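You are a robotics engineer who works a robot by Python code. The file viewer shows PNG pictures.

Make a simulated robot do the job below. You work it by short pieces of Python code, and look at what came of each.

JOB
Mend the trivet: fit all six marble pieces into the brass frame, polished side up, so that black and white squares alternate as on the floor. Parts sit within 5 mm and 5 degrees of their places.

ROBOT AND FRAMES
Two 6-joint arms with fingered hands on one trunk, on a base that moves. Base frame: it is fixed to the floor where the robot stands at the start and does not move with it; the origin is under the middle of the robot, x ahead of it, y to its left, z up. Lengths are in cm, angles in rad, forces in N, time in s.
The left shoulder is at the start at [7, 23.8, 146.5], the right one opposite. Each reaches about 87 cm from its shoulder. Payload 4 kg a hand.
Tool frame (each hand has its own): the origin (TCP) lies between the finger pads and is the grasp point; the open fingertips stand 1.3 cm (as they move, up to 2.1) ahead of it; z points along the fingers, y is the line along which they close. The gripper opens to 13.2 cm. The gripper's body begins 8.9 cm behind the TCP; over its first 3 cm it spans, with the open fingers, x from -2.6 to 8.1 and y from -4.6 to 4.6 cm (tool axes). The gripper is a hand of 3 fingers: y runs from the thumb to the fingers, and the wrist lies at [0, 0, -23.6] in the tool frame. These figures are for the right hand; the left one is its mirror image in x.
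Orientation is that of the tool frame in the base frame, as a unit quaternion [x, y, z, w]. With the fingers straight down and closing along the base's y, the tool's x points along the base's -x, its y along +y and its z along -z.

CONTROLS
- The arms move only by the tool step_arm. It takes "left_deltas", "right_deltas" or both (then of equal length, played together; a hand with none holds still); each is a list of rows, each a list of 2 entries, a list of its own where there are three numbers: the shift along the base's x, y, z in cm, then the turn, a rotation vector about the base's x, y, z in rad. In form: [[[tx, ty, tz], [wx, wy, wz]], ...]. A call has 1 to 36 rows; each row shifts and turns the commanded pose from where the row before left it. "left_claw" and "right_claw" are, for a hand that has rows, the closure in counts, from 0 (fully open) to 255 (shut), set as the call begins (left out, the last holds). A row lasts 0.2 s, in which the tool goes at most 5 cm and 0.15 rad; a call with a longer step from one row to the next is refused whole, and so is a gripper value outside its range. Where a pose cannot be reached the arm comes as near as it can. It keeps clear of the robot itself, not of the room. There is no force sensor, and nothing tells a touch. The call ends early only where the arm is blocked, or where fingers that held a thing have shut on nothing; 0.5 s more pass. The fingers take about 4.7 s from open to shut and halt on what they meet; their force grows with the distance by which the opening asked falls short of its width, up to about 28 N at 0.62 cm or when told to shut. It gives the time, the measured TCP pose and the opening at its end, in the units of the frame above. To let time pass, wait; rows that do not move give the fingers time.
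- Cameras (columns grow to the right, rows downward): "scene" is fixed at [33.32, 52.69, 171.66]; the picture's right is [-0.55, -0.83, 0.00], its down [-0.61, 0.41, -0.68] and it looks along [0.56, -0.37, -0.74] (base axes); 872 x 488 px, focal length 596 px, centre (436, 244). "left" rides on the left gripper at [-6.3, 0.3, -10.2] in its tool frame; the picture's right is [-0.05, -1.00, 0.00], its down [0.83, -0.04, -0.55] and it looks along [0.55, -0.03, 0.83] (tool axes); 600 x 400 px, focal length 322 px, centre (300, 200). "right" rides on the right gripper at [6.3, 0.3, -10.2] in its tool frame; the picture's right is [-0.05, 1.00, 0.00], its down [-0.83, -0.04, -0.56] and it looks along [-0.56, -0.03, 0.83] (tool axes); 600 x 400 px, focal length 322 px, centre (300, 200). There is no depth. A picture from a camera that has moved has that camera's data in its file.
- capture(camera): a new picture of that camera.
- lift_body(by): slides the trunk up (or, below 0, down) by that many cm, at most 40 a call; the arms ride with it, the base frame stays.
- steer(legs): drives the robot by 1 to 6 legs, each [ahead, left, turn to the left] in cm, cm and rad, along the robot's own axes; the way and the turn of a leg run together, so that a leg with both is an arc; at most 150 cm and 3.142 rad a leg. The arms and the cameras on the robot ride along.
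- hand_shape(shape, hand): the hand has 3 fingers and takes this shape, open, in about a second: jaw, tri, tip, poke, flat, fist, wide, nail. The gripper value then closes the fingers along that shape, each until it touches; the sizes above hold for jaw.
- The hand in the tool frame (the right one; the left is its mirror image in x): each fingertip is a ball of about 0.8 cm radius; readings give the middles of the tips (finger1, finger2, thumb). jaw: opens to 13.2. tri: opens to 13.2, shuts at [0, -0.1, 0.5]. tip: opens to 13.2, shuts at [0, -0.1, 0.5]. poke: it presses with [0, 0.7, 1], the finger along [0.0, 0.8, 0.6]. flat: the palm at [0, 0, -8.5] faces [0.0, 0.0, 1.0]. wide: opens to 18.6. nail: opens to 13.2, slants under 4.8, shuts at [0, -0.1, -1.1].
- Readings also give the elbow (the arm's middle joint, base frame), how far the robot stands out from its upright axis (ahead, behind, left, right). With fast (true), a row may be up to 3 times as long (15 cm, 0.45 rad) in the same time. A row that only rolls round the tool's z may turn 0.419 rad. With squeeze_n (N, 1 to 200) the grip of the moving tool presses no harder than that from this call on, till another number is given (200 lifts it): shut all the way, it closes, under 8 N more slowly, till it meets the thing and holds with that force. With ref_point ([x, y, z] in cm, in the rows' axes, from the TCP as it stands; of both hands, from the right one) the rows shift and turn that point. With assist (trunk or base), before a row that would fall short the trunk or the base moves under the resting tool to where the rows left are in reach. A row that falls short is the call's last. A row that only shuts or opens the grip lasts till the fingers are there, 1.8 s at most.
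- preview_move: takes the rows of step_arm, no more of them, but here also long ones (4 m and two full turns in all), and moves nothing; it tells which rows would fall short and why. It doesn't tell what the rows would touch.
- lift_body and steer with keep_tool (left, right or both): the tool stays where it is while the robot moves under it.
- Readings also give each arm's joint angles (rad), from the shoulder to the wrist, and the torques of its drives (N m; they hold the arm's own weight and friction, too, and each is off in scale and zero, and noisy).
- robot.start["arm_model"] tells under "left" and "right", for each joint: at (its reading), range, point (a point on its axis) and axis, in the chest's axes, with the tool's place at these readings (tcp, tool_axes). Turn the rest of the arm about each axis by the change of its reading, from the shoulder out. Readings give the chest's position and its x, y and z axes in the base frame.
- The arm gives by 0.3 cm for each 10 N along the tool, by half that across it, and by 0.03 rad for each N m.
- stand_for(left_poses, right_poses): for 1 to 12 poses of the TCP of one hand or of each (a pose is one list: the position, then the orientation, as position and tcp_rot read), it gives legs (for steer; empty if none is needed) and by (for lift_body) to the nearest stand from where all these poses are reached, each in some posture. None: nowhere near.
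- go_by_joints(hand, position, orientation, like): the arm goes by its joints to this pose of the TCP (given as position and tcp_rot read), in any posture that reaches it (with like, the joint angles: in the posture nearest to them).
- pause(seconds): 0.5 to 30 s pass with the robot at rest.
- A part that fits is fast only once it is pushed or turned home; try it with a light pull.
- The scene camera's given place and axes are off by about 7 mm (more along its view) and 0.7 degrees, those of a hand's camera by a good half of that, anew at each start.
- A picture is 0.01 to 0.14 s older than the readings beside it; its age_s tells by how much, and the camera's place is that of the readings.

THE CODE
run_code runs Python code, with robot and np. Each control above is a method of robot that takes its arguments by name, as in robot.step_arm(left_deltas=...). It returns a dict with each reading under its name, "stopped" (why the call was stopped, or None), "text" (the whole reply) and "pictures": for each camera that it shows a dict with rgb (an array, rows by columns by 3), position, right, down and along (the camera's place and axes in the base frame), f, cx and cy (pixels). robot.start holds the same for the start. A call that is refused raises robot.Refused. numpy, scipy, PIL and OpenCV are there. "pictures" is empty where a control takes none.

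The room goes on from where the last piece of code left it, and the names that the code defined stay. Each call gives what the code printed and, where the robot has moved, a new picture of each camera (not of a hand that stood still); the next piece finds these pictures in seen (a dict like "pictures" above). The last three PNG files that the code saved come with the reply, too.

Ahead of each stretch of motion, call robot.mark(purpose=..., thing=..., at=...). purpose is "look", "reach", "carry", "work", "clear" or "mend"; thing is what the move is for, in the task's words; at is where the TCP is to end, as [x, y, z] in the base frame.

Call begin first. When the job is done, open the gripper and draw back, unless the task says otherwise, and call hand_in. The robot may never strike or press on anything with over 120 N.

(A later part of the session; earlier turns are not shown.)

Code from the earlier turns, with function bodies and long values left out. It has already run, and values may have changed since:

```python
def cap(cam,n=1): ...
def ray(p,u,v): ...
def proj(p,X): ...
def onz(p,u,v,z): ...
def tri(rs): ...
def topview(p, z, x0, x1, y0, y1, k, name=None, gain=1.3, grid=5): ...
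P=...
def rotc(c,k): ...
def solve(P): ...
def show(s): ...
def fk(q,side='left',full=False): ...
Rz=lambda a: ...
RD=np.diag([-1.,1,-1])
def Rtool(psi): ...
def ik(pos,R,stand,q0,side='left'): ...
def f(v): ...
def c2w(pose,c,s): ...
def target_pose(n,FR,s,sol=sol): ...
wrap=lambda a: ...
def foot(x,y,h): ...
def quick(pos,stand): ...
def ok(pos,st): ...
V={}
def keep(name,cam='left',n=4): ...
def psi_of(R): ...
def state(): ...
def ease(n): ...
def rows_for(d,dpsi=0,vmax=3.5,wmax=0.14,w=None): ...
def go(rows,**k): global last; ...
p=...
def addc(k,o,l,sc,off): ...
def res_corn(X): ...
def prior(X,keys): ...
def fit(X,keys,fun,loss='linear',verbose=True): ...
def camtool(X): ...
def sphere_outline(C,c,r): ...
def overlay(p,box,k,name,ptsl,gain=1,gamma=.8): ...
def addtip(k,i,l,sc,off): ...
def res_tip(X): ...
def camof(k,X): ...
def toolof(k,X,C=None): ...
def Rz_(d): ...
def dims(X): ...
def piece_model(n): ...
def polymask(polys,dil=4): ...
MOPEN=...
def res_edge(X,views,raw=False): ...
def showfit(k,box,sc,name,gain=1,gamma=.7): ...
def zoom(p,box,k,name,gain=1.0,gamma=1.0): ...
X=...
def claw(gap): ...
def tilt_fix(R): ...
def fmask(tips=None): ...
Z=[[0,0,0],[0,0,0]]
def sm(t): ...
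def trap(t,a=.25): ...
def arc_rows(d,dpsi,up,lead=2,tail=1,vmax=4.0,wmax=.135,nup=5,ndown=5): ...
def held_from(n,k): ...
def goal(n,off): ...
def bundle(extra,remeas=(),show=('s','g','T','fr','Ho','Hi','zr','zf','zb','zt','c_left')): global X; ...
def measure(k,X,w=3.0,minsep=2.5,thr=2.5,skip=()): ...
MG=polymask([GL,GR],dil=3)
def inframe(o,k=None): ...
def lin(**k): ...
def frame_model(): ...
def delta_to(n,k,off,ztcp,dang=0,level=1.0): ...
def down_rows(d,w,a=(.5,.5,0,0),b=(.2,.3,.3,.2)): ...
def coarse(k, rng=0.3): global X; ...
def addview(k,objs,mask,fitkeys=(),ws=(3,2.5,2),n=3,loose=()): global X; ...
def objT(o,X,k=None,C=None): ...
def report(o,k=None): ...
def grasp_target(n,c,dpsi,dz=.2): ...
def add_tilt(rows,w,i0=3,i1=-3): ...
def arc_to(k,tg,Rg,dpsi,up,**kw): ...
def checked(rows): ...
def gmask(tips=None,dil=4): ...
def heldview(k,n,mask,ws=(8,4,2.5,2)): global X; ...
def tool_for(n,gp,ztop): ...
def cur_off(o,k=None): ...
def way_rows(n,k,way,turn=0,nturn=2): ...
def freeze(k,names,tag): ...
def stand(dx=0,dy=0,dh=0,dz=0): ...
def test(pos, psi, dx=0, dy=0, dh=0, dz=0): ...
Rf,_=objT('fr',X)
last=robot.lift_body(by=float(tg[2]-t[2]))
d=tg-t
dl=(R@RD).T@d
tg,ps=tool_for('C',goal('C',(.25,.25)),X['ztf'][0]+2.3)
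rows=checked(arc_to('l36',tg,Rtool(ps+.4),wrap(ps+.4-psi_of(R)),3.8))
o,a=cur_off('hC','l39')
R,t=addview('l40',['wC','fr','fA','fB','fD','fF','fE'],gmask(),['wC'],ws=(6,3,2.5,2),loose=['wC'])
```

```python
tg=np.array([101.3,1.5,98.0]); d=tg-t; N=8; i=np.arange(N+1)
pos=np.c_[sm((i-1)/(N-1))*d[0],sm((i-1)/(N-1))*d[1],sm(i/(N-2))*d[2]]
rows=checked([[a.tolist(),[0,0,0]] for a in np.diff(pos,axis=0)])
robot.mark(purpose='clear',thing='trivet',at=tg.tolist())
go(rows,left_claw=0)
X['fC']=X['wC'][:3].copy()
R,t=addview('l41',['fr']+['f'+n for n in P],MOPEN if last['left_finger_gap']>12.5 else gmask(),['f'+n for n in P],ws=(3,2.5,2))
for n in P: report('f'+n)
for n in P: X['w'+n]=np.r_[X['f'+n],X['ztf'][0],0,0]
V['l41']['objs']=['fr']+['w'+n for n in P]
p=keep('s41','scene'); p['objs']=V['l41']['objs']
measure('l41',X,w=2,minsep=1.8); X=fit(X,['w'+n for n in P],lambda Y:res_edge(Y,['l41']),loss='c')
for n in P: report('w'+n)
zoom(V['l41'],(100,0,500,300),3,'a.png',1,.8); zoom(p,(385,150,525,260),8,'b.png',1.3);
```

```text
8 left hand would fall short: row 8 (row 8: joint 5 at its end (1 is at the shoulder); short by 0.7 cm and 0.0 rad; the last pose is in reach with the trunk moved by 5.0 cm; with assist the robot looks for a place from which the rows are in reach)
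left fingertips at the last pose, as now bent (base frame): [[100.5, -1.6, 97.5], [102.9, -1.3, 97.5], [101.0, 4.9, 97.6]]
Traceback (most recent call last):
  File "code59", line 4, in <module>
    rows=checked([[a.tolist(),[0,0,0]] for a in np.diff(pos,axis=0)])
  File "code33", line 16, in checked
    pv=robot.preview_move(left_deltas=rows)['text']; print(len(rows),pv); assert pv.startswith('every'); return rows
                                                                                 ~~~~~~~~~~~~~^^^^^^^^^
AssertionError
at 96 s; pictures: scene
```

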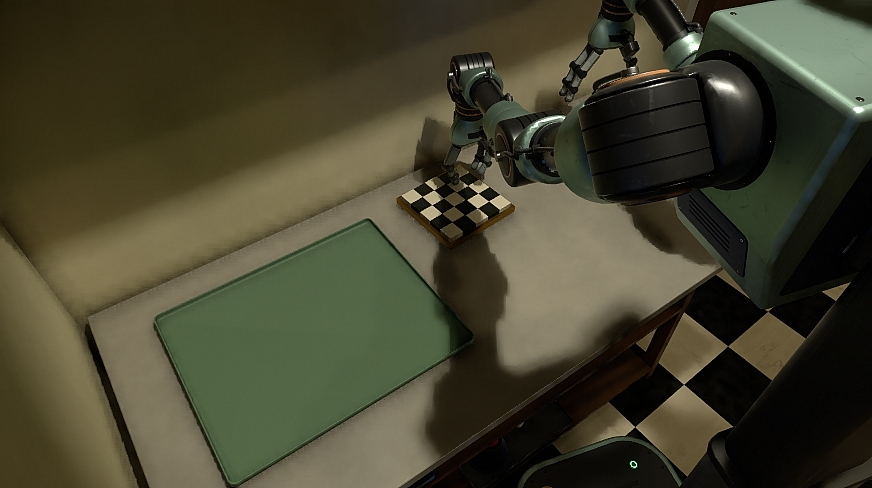

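```python
tg=np.array([97.5,1.0,101.0]); d=tg-t; N=9; i=np.arange(N+1); f=sm((i-1)/(N-1))
pos=np.c_[f*d[0],f*d[1],sm(i/(N-2))*d[2]]
rows=checked([[a.tolist(),[0,float(-.25*b),0]] for a,b in zip(np.diff(pos,axis=0),np.diff(f))])
robot.mark(purpose='clear',thing='trivet',at=tg.tolist())
go(rows,left_claw=0)
X['fC']=X['wC'][:3].copy()
R,t=addview('l41',['fr']+['f'+n for n in P],MOPEN,['f'+n for n in P],ws=(3,2.5,2))
for n in P: report('f'+n)
for n in P: X['w'+n]=np.r_[X['f'+n],X['ztf'][0],0,0]
V['l41']['objs']=['fr']+['w'+n for n in P]
p=keep('s41','scene')
measure('l41',X,w=2,minsep=1.8); X=fit(X,['w'+n for n in P],lambda Y:res_edge(Y,['l41']),loss='c')
zoom(V['l41'],(100,0,500,300),3,'a.png',1,.8); zoom(p,(385,150,525,260),8,'b.png',1.3);
```

```text
9 left hand would fall short: row 6, 7, 8, 9 (row 6: the arm would meet the robot's body; short by 2.1 cm and 0.035 rad; no clear posture reaches the last pose from here; it does with the base -10.0 cm ahead and 0.0 to the left; it does with the tool turned by [-0.157, -0.209, -0.035] rad about the base axes; with assist the robot looks for a place from which the rows are in reach)
left fingertips at the last pose, as now bent (base frame): [[96.8, -2.1, 100.3], [99.2, -1.8, 100.9], [97.3, 4.4, 100.5]]
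Traceback (most recent call last):
  File "code60", line 4, in <module>
    rows=checked([[a.tolist(),[0,float(-.25*b),0]] for a,b in zip(np.diff(pos,axis=0),np.diff(f))])
  File "code33", line 16, in checked
    pv=robot.preview_move(left_deltas=rows)['text']; print(len(rows),pv); assert pv.startswith('every'); return rows
                                                                                 ~~~~~~~~~~~~~^^^^^^^^^
AssertionError
at 96 s; pictures: scene
```

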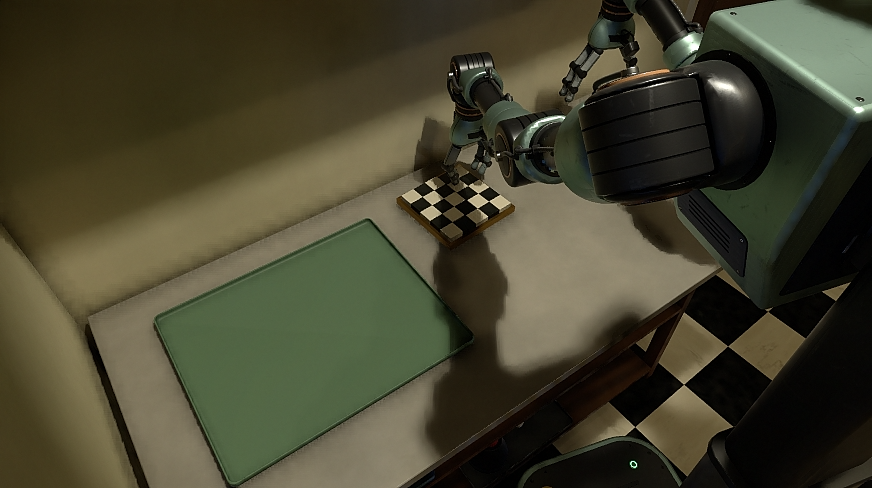

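```python
tg=np.array([100.0,1.5,95.0]); d=tg-t; N=8; i=np.arange(N+1); f=sm((i-1)/(N-1))
pos=np.c_[f*d[0],f*d[1],sm(i/(N-3))*d[2]]
rows=checked([[a.tolist(),[0,0,0]] for a in np.diff(pos,axis=0)])
robot.mark(purpose='clear',thing='trivet',at=[100,1.5,102])
go(rows,left_claw=0)
last=robot.lift_body(by=7); state()
X['fC']=X['wC'][:3].copy()
R,t=addview('l41',['fr']+['f'+n for n in P],MOPEN,['f'+n for n in P],ws=(3,2.5,2))
for n in P: report('f'+n)
for n in P: X['w'+n]=np.r_[X['f'+n],X['ztf'][0],0,0]
V['l41']['objs']=['fr']+['w'+n for n in P]
p=keep('s41','scene')
measure('l41',X,w=2,minsep=1.8); X=fit(X,['w'+n for n in P],lambda Y:res_edge(Y,['l41']),loss='c')
zoom(V['l41'],(100,0,500,300),3,'a.png',1,.8); zoom(p,(385,150,525,260),8,'b.png',1.3);
```

```text
8 every row is in reach
left fingertips at the last pose, as now bent (base frame): [[99.2, -1.6, 94.5], [101.6, -1.3, 94.5], [99.7, 4.9, 94.6]]
t 98.7 stop None pos [100.05, 1.59, 94.94] psi -173.81 z [-0.008  0.004 -1.   ] gap 13.12 
 tips [[-1.18, 7.43, 0.48], [1.27, 7.4, 0.54], [0.05, -7.57, 0.36]] 
 q [0.311, -0.068, 0.0, 1.646, -0.073, -1.96, -1.223] tau [13.76, -0.17, -0.56, 6.04, -0.02, 0.0, -0.13] 
 chest [46.54, -7.22, 139.13] elbow [70.5, 9.38, 109.7]
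t 100.1 stop None pos [100.06, 1.61, 101.92] psi -173.81 z [-0.008  0.004 -1.   ] gap 13.12 
 tips [[-1.18, 7.43, 0.48], [1.27, 7.4, 0.54], [0.05, -7.57, 0.36]] 
 q [0.309, -0.066, 0.0, 1.644, -0.072, -1.958, -1.223] tau [13.67, 0.11, -0.54, 6.51, 0.02, -0.16, -0.14] 
 chest [46.48, -7.2, 146.22] elbow [69.95, 9.28, 116.78]
coarse (array([-0.15, -0.03,  0.03]), np.float64(0.7851186922086738))
rms 0.557907747031067 138
  v_l41 [-0.1101 -0.0275  0.0551  0.0004  0.001  -0.0011] +- [0.027 0.035 0.019 0.001 0.001 0.001]
  fA [112.6736   6.6309   6.6339] +- [0.025 0.013 0.292]
  fB [109.5443   6.3195 276.0052] +- [0.011 0.018 0.149]
  fC [110.6197  -6.4926  96.6082] +- [0.024 0.018 0.348]
  fD [101.1997  -7.6615  96.0171] +- [0.01  0.009 0.082]
  fE [110.3375  -3.2808 276.9549] +- [0.014 0.024 0.261]
  fF [103.5302   2.4387   6.862 ] +- [0.015 0.016 0.272]
tool [ 99.904   1.593 101.902] psi -173.87 [-0.008  0.004 -1.   ]
fA ang 0.59 (0, 4):(-0.07 -0.03 z0.00) (1, 4):(-0.07 +0.01 z0.00) (2, 4):(-0.07 +0.04 z0.00) (0, 3):(-0.04 -0.03 z0.00)
fB ang -0.04 (1, 3):(-0.09 +0.04 z0.00) (1, 2):(-0.09 +0.04 z0.00) (0, 2):(-0.09 +0.04 z0.00) (0, 1):(-0.10 +0.04 z0.00) (0, 0):(-0.10 +0.04 z0.00)
fC ang 0.56 (4, 3):(-0.08 -0.24 z0.00) (4, 4):(-0.11 -0.24 z0.00) (3, 4):(-0.11 -0.27 z0.00)
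fD ang -0.03 (4, 0):(+0.09 -0.10 z0.00) (4, 1):(+0.09 -0.10 z0.00) (3, 0):(+0.09 -0.10 z0.00) (2, 0):(+0.09 -0.10 z0.00) (1, 0):(+0.09 -0.10 z0.00)
fE ang 0.91 (3, 3):(-0.09 -0.18 z0.00) (3, 2):(-0.04 -0.18 z0.00) (3, 1):(+0.01 -0.18 z0.00) (4, 2):(-0.04 -0.13 z0.00)
fF ang 0.82 (1, 1):(-0.08 +0.07 z0.00) (2, 1):(-0.08 +0.11 z0.00) (2, 2):(-0.12 +0.11 z0.00) (2, 3):(-0.17 +0.11 z0.00)
rms 0.5097989658163706 140
  wA [112.6997   6.64     6.7475  87.7367  -0.1774   0.5535] +- [0.116 0.025 1.024 0.102 1.86  5.052]
  wB [109.5223   6.3237 276.1528  87.7564  -0.549    0.6652] +- [0.048 0.021 0.284 0.059 0.833 0.981]
  wC [110.5654  -6.4621  96.501   87.8508  -0.7655  -0.2309] +- [0.189 0.086 0.575 0.257 1.287 0.941]
  wD [101.1985  -7.6579  96.0886  87.7972   0.2685  -0.3716] +- [0.012 0.008 0.106 0.032 0.358 0.557]
  wE [110.2895  -3.2554 276.9008  87.836   -0.1294   0.6382] +- [0.088 0.029 0.264 0.142 0.969 0.94 ]
  wF [103.553    2.4394   6.7995  87.7246  -0.1156  -0.3663] +- [0.167 0.015 0.44  0.441 1.397 1.874]
at 100 s; pictures: scene, right, left, a.png, b.png
```

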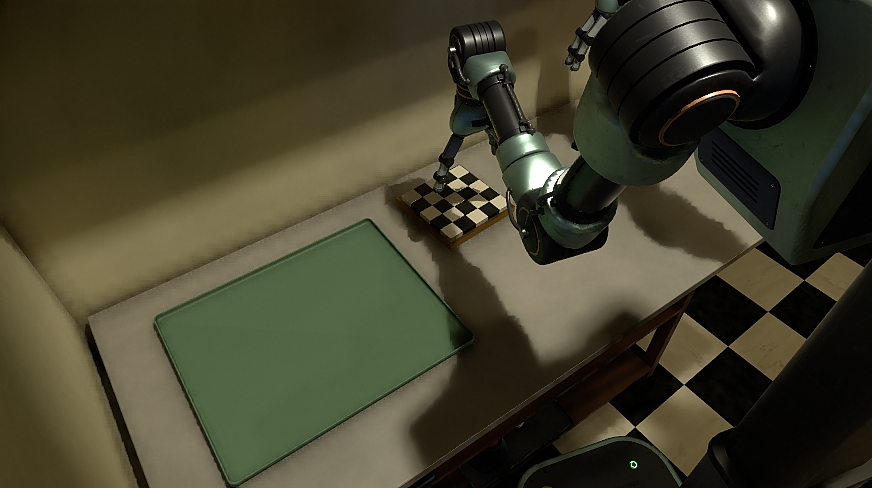

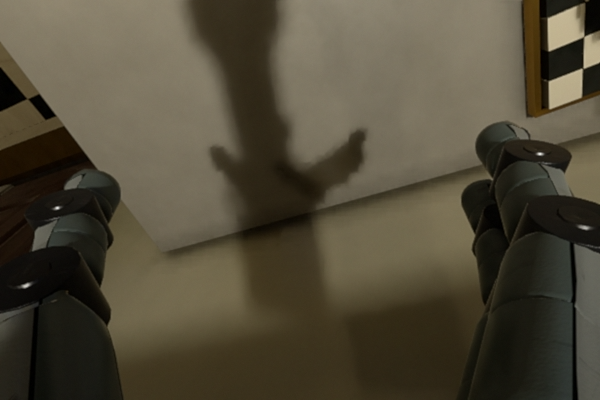

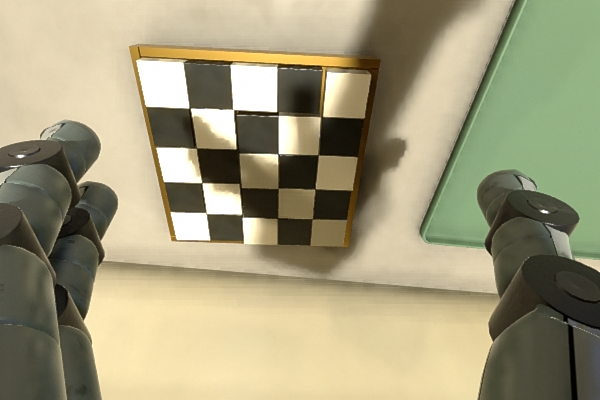

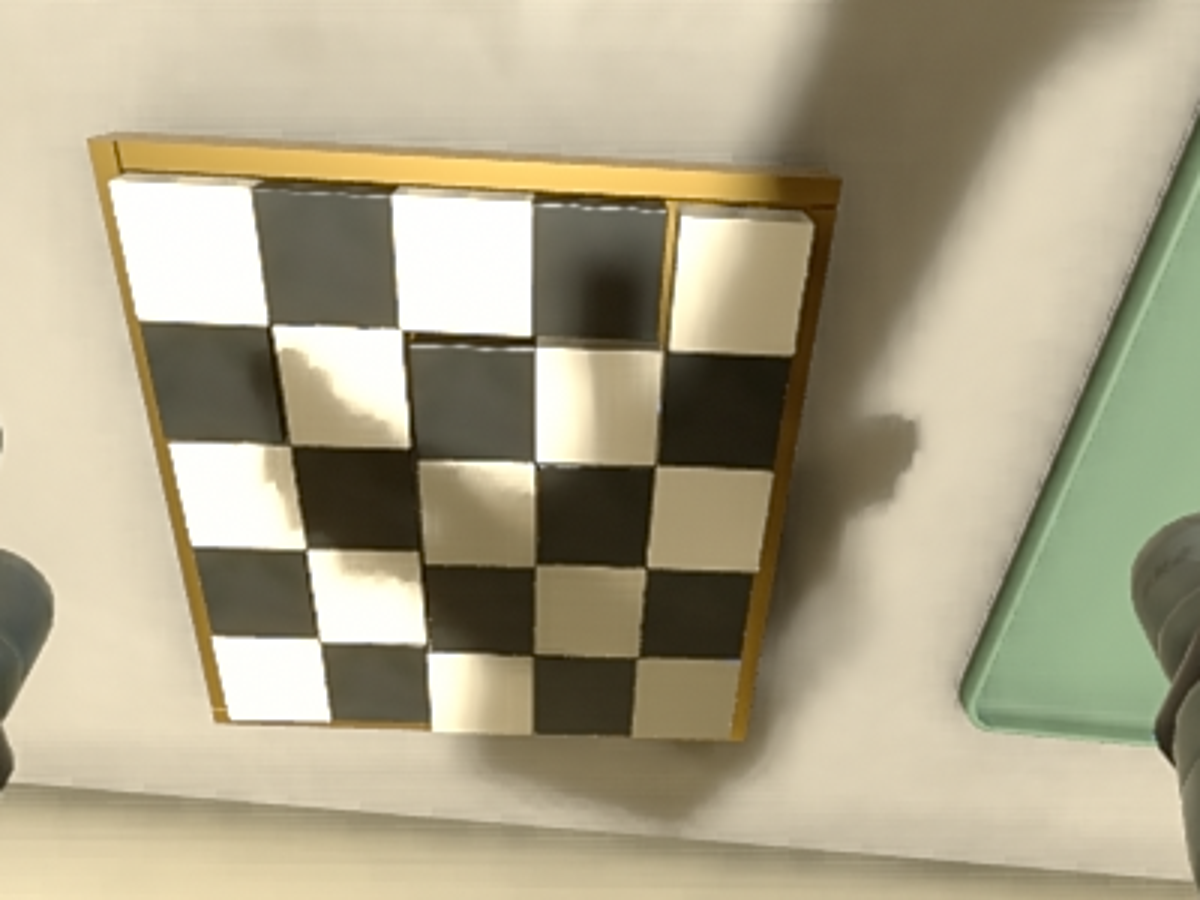

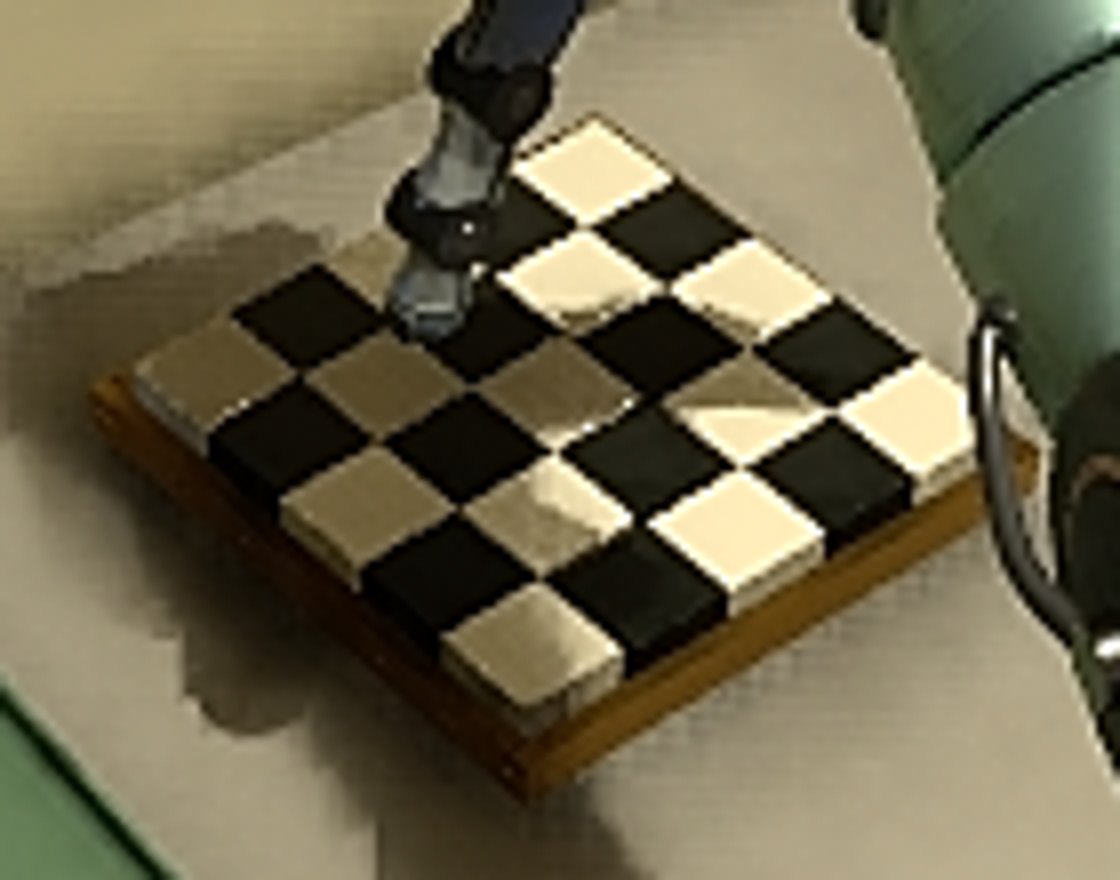

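Request:
hand_in()

```text
Handed in.
```

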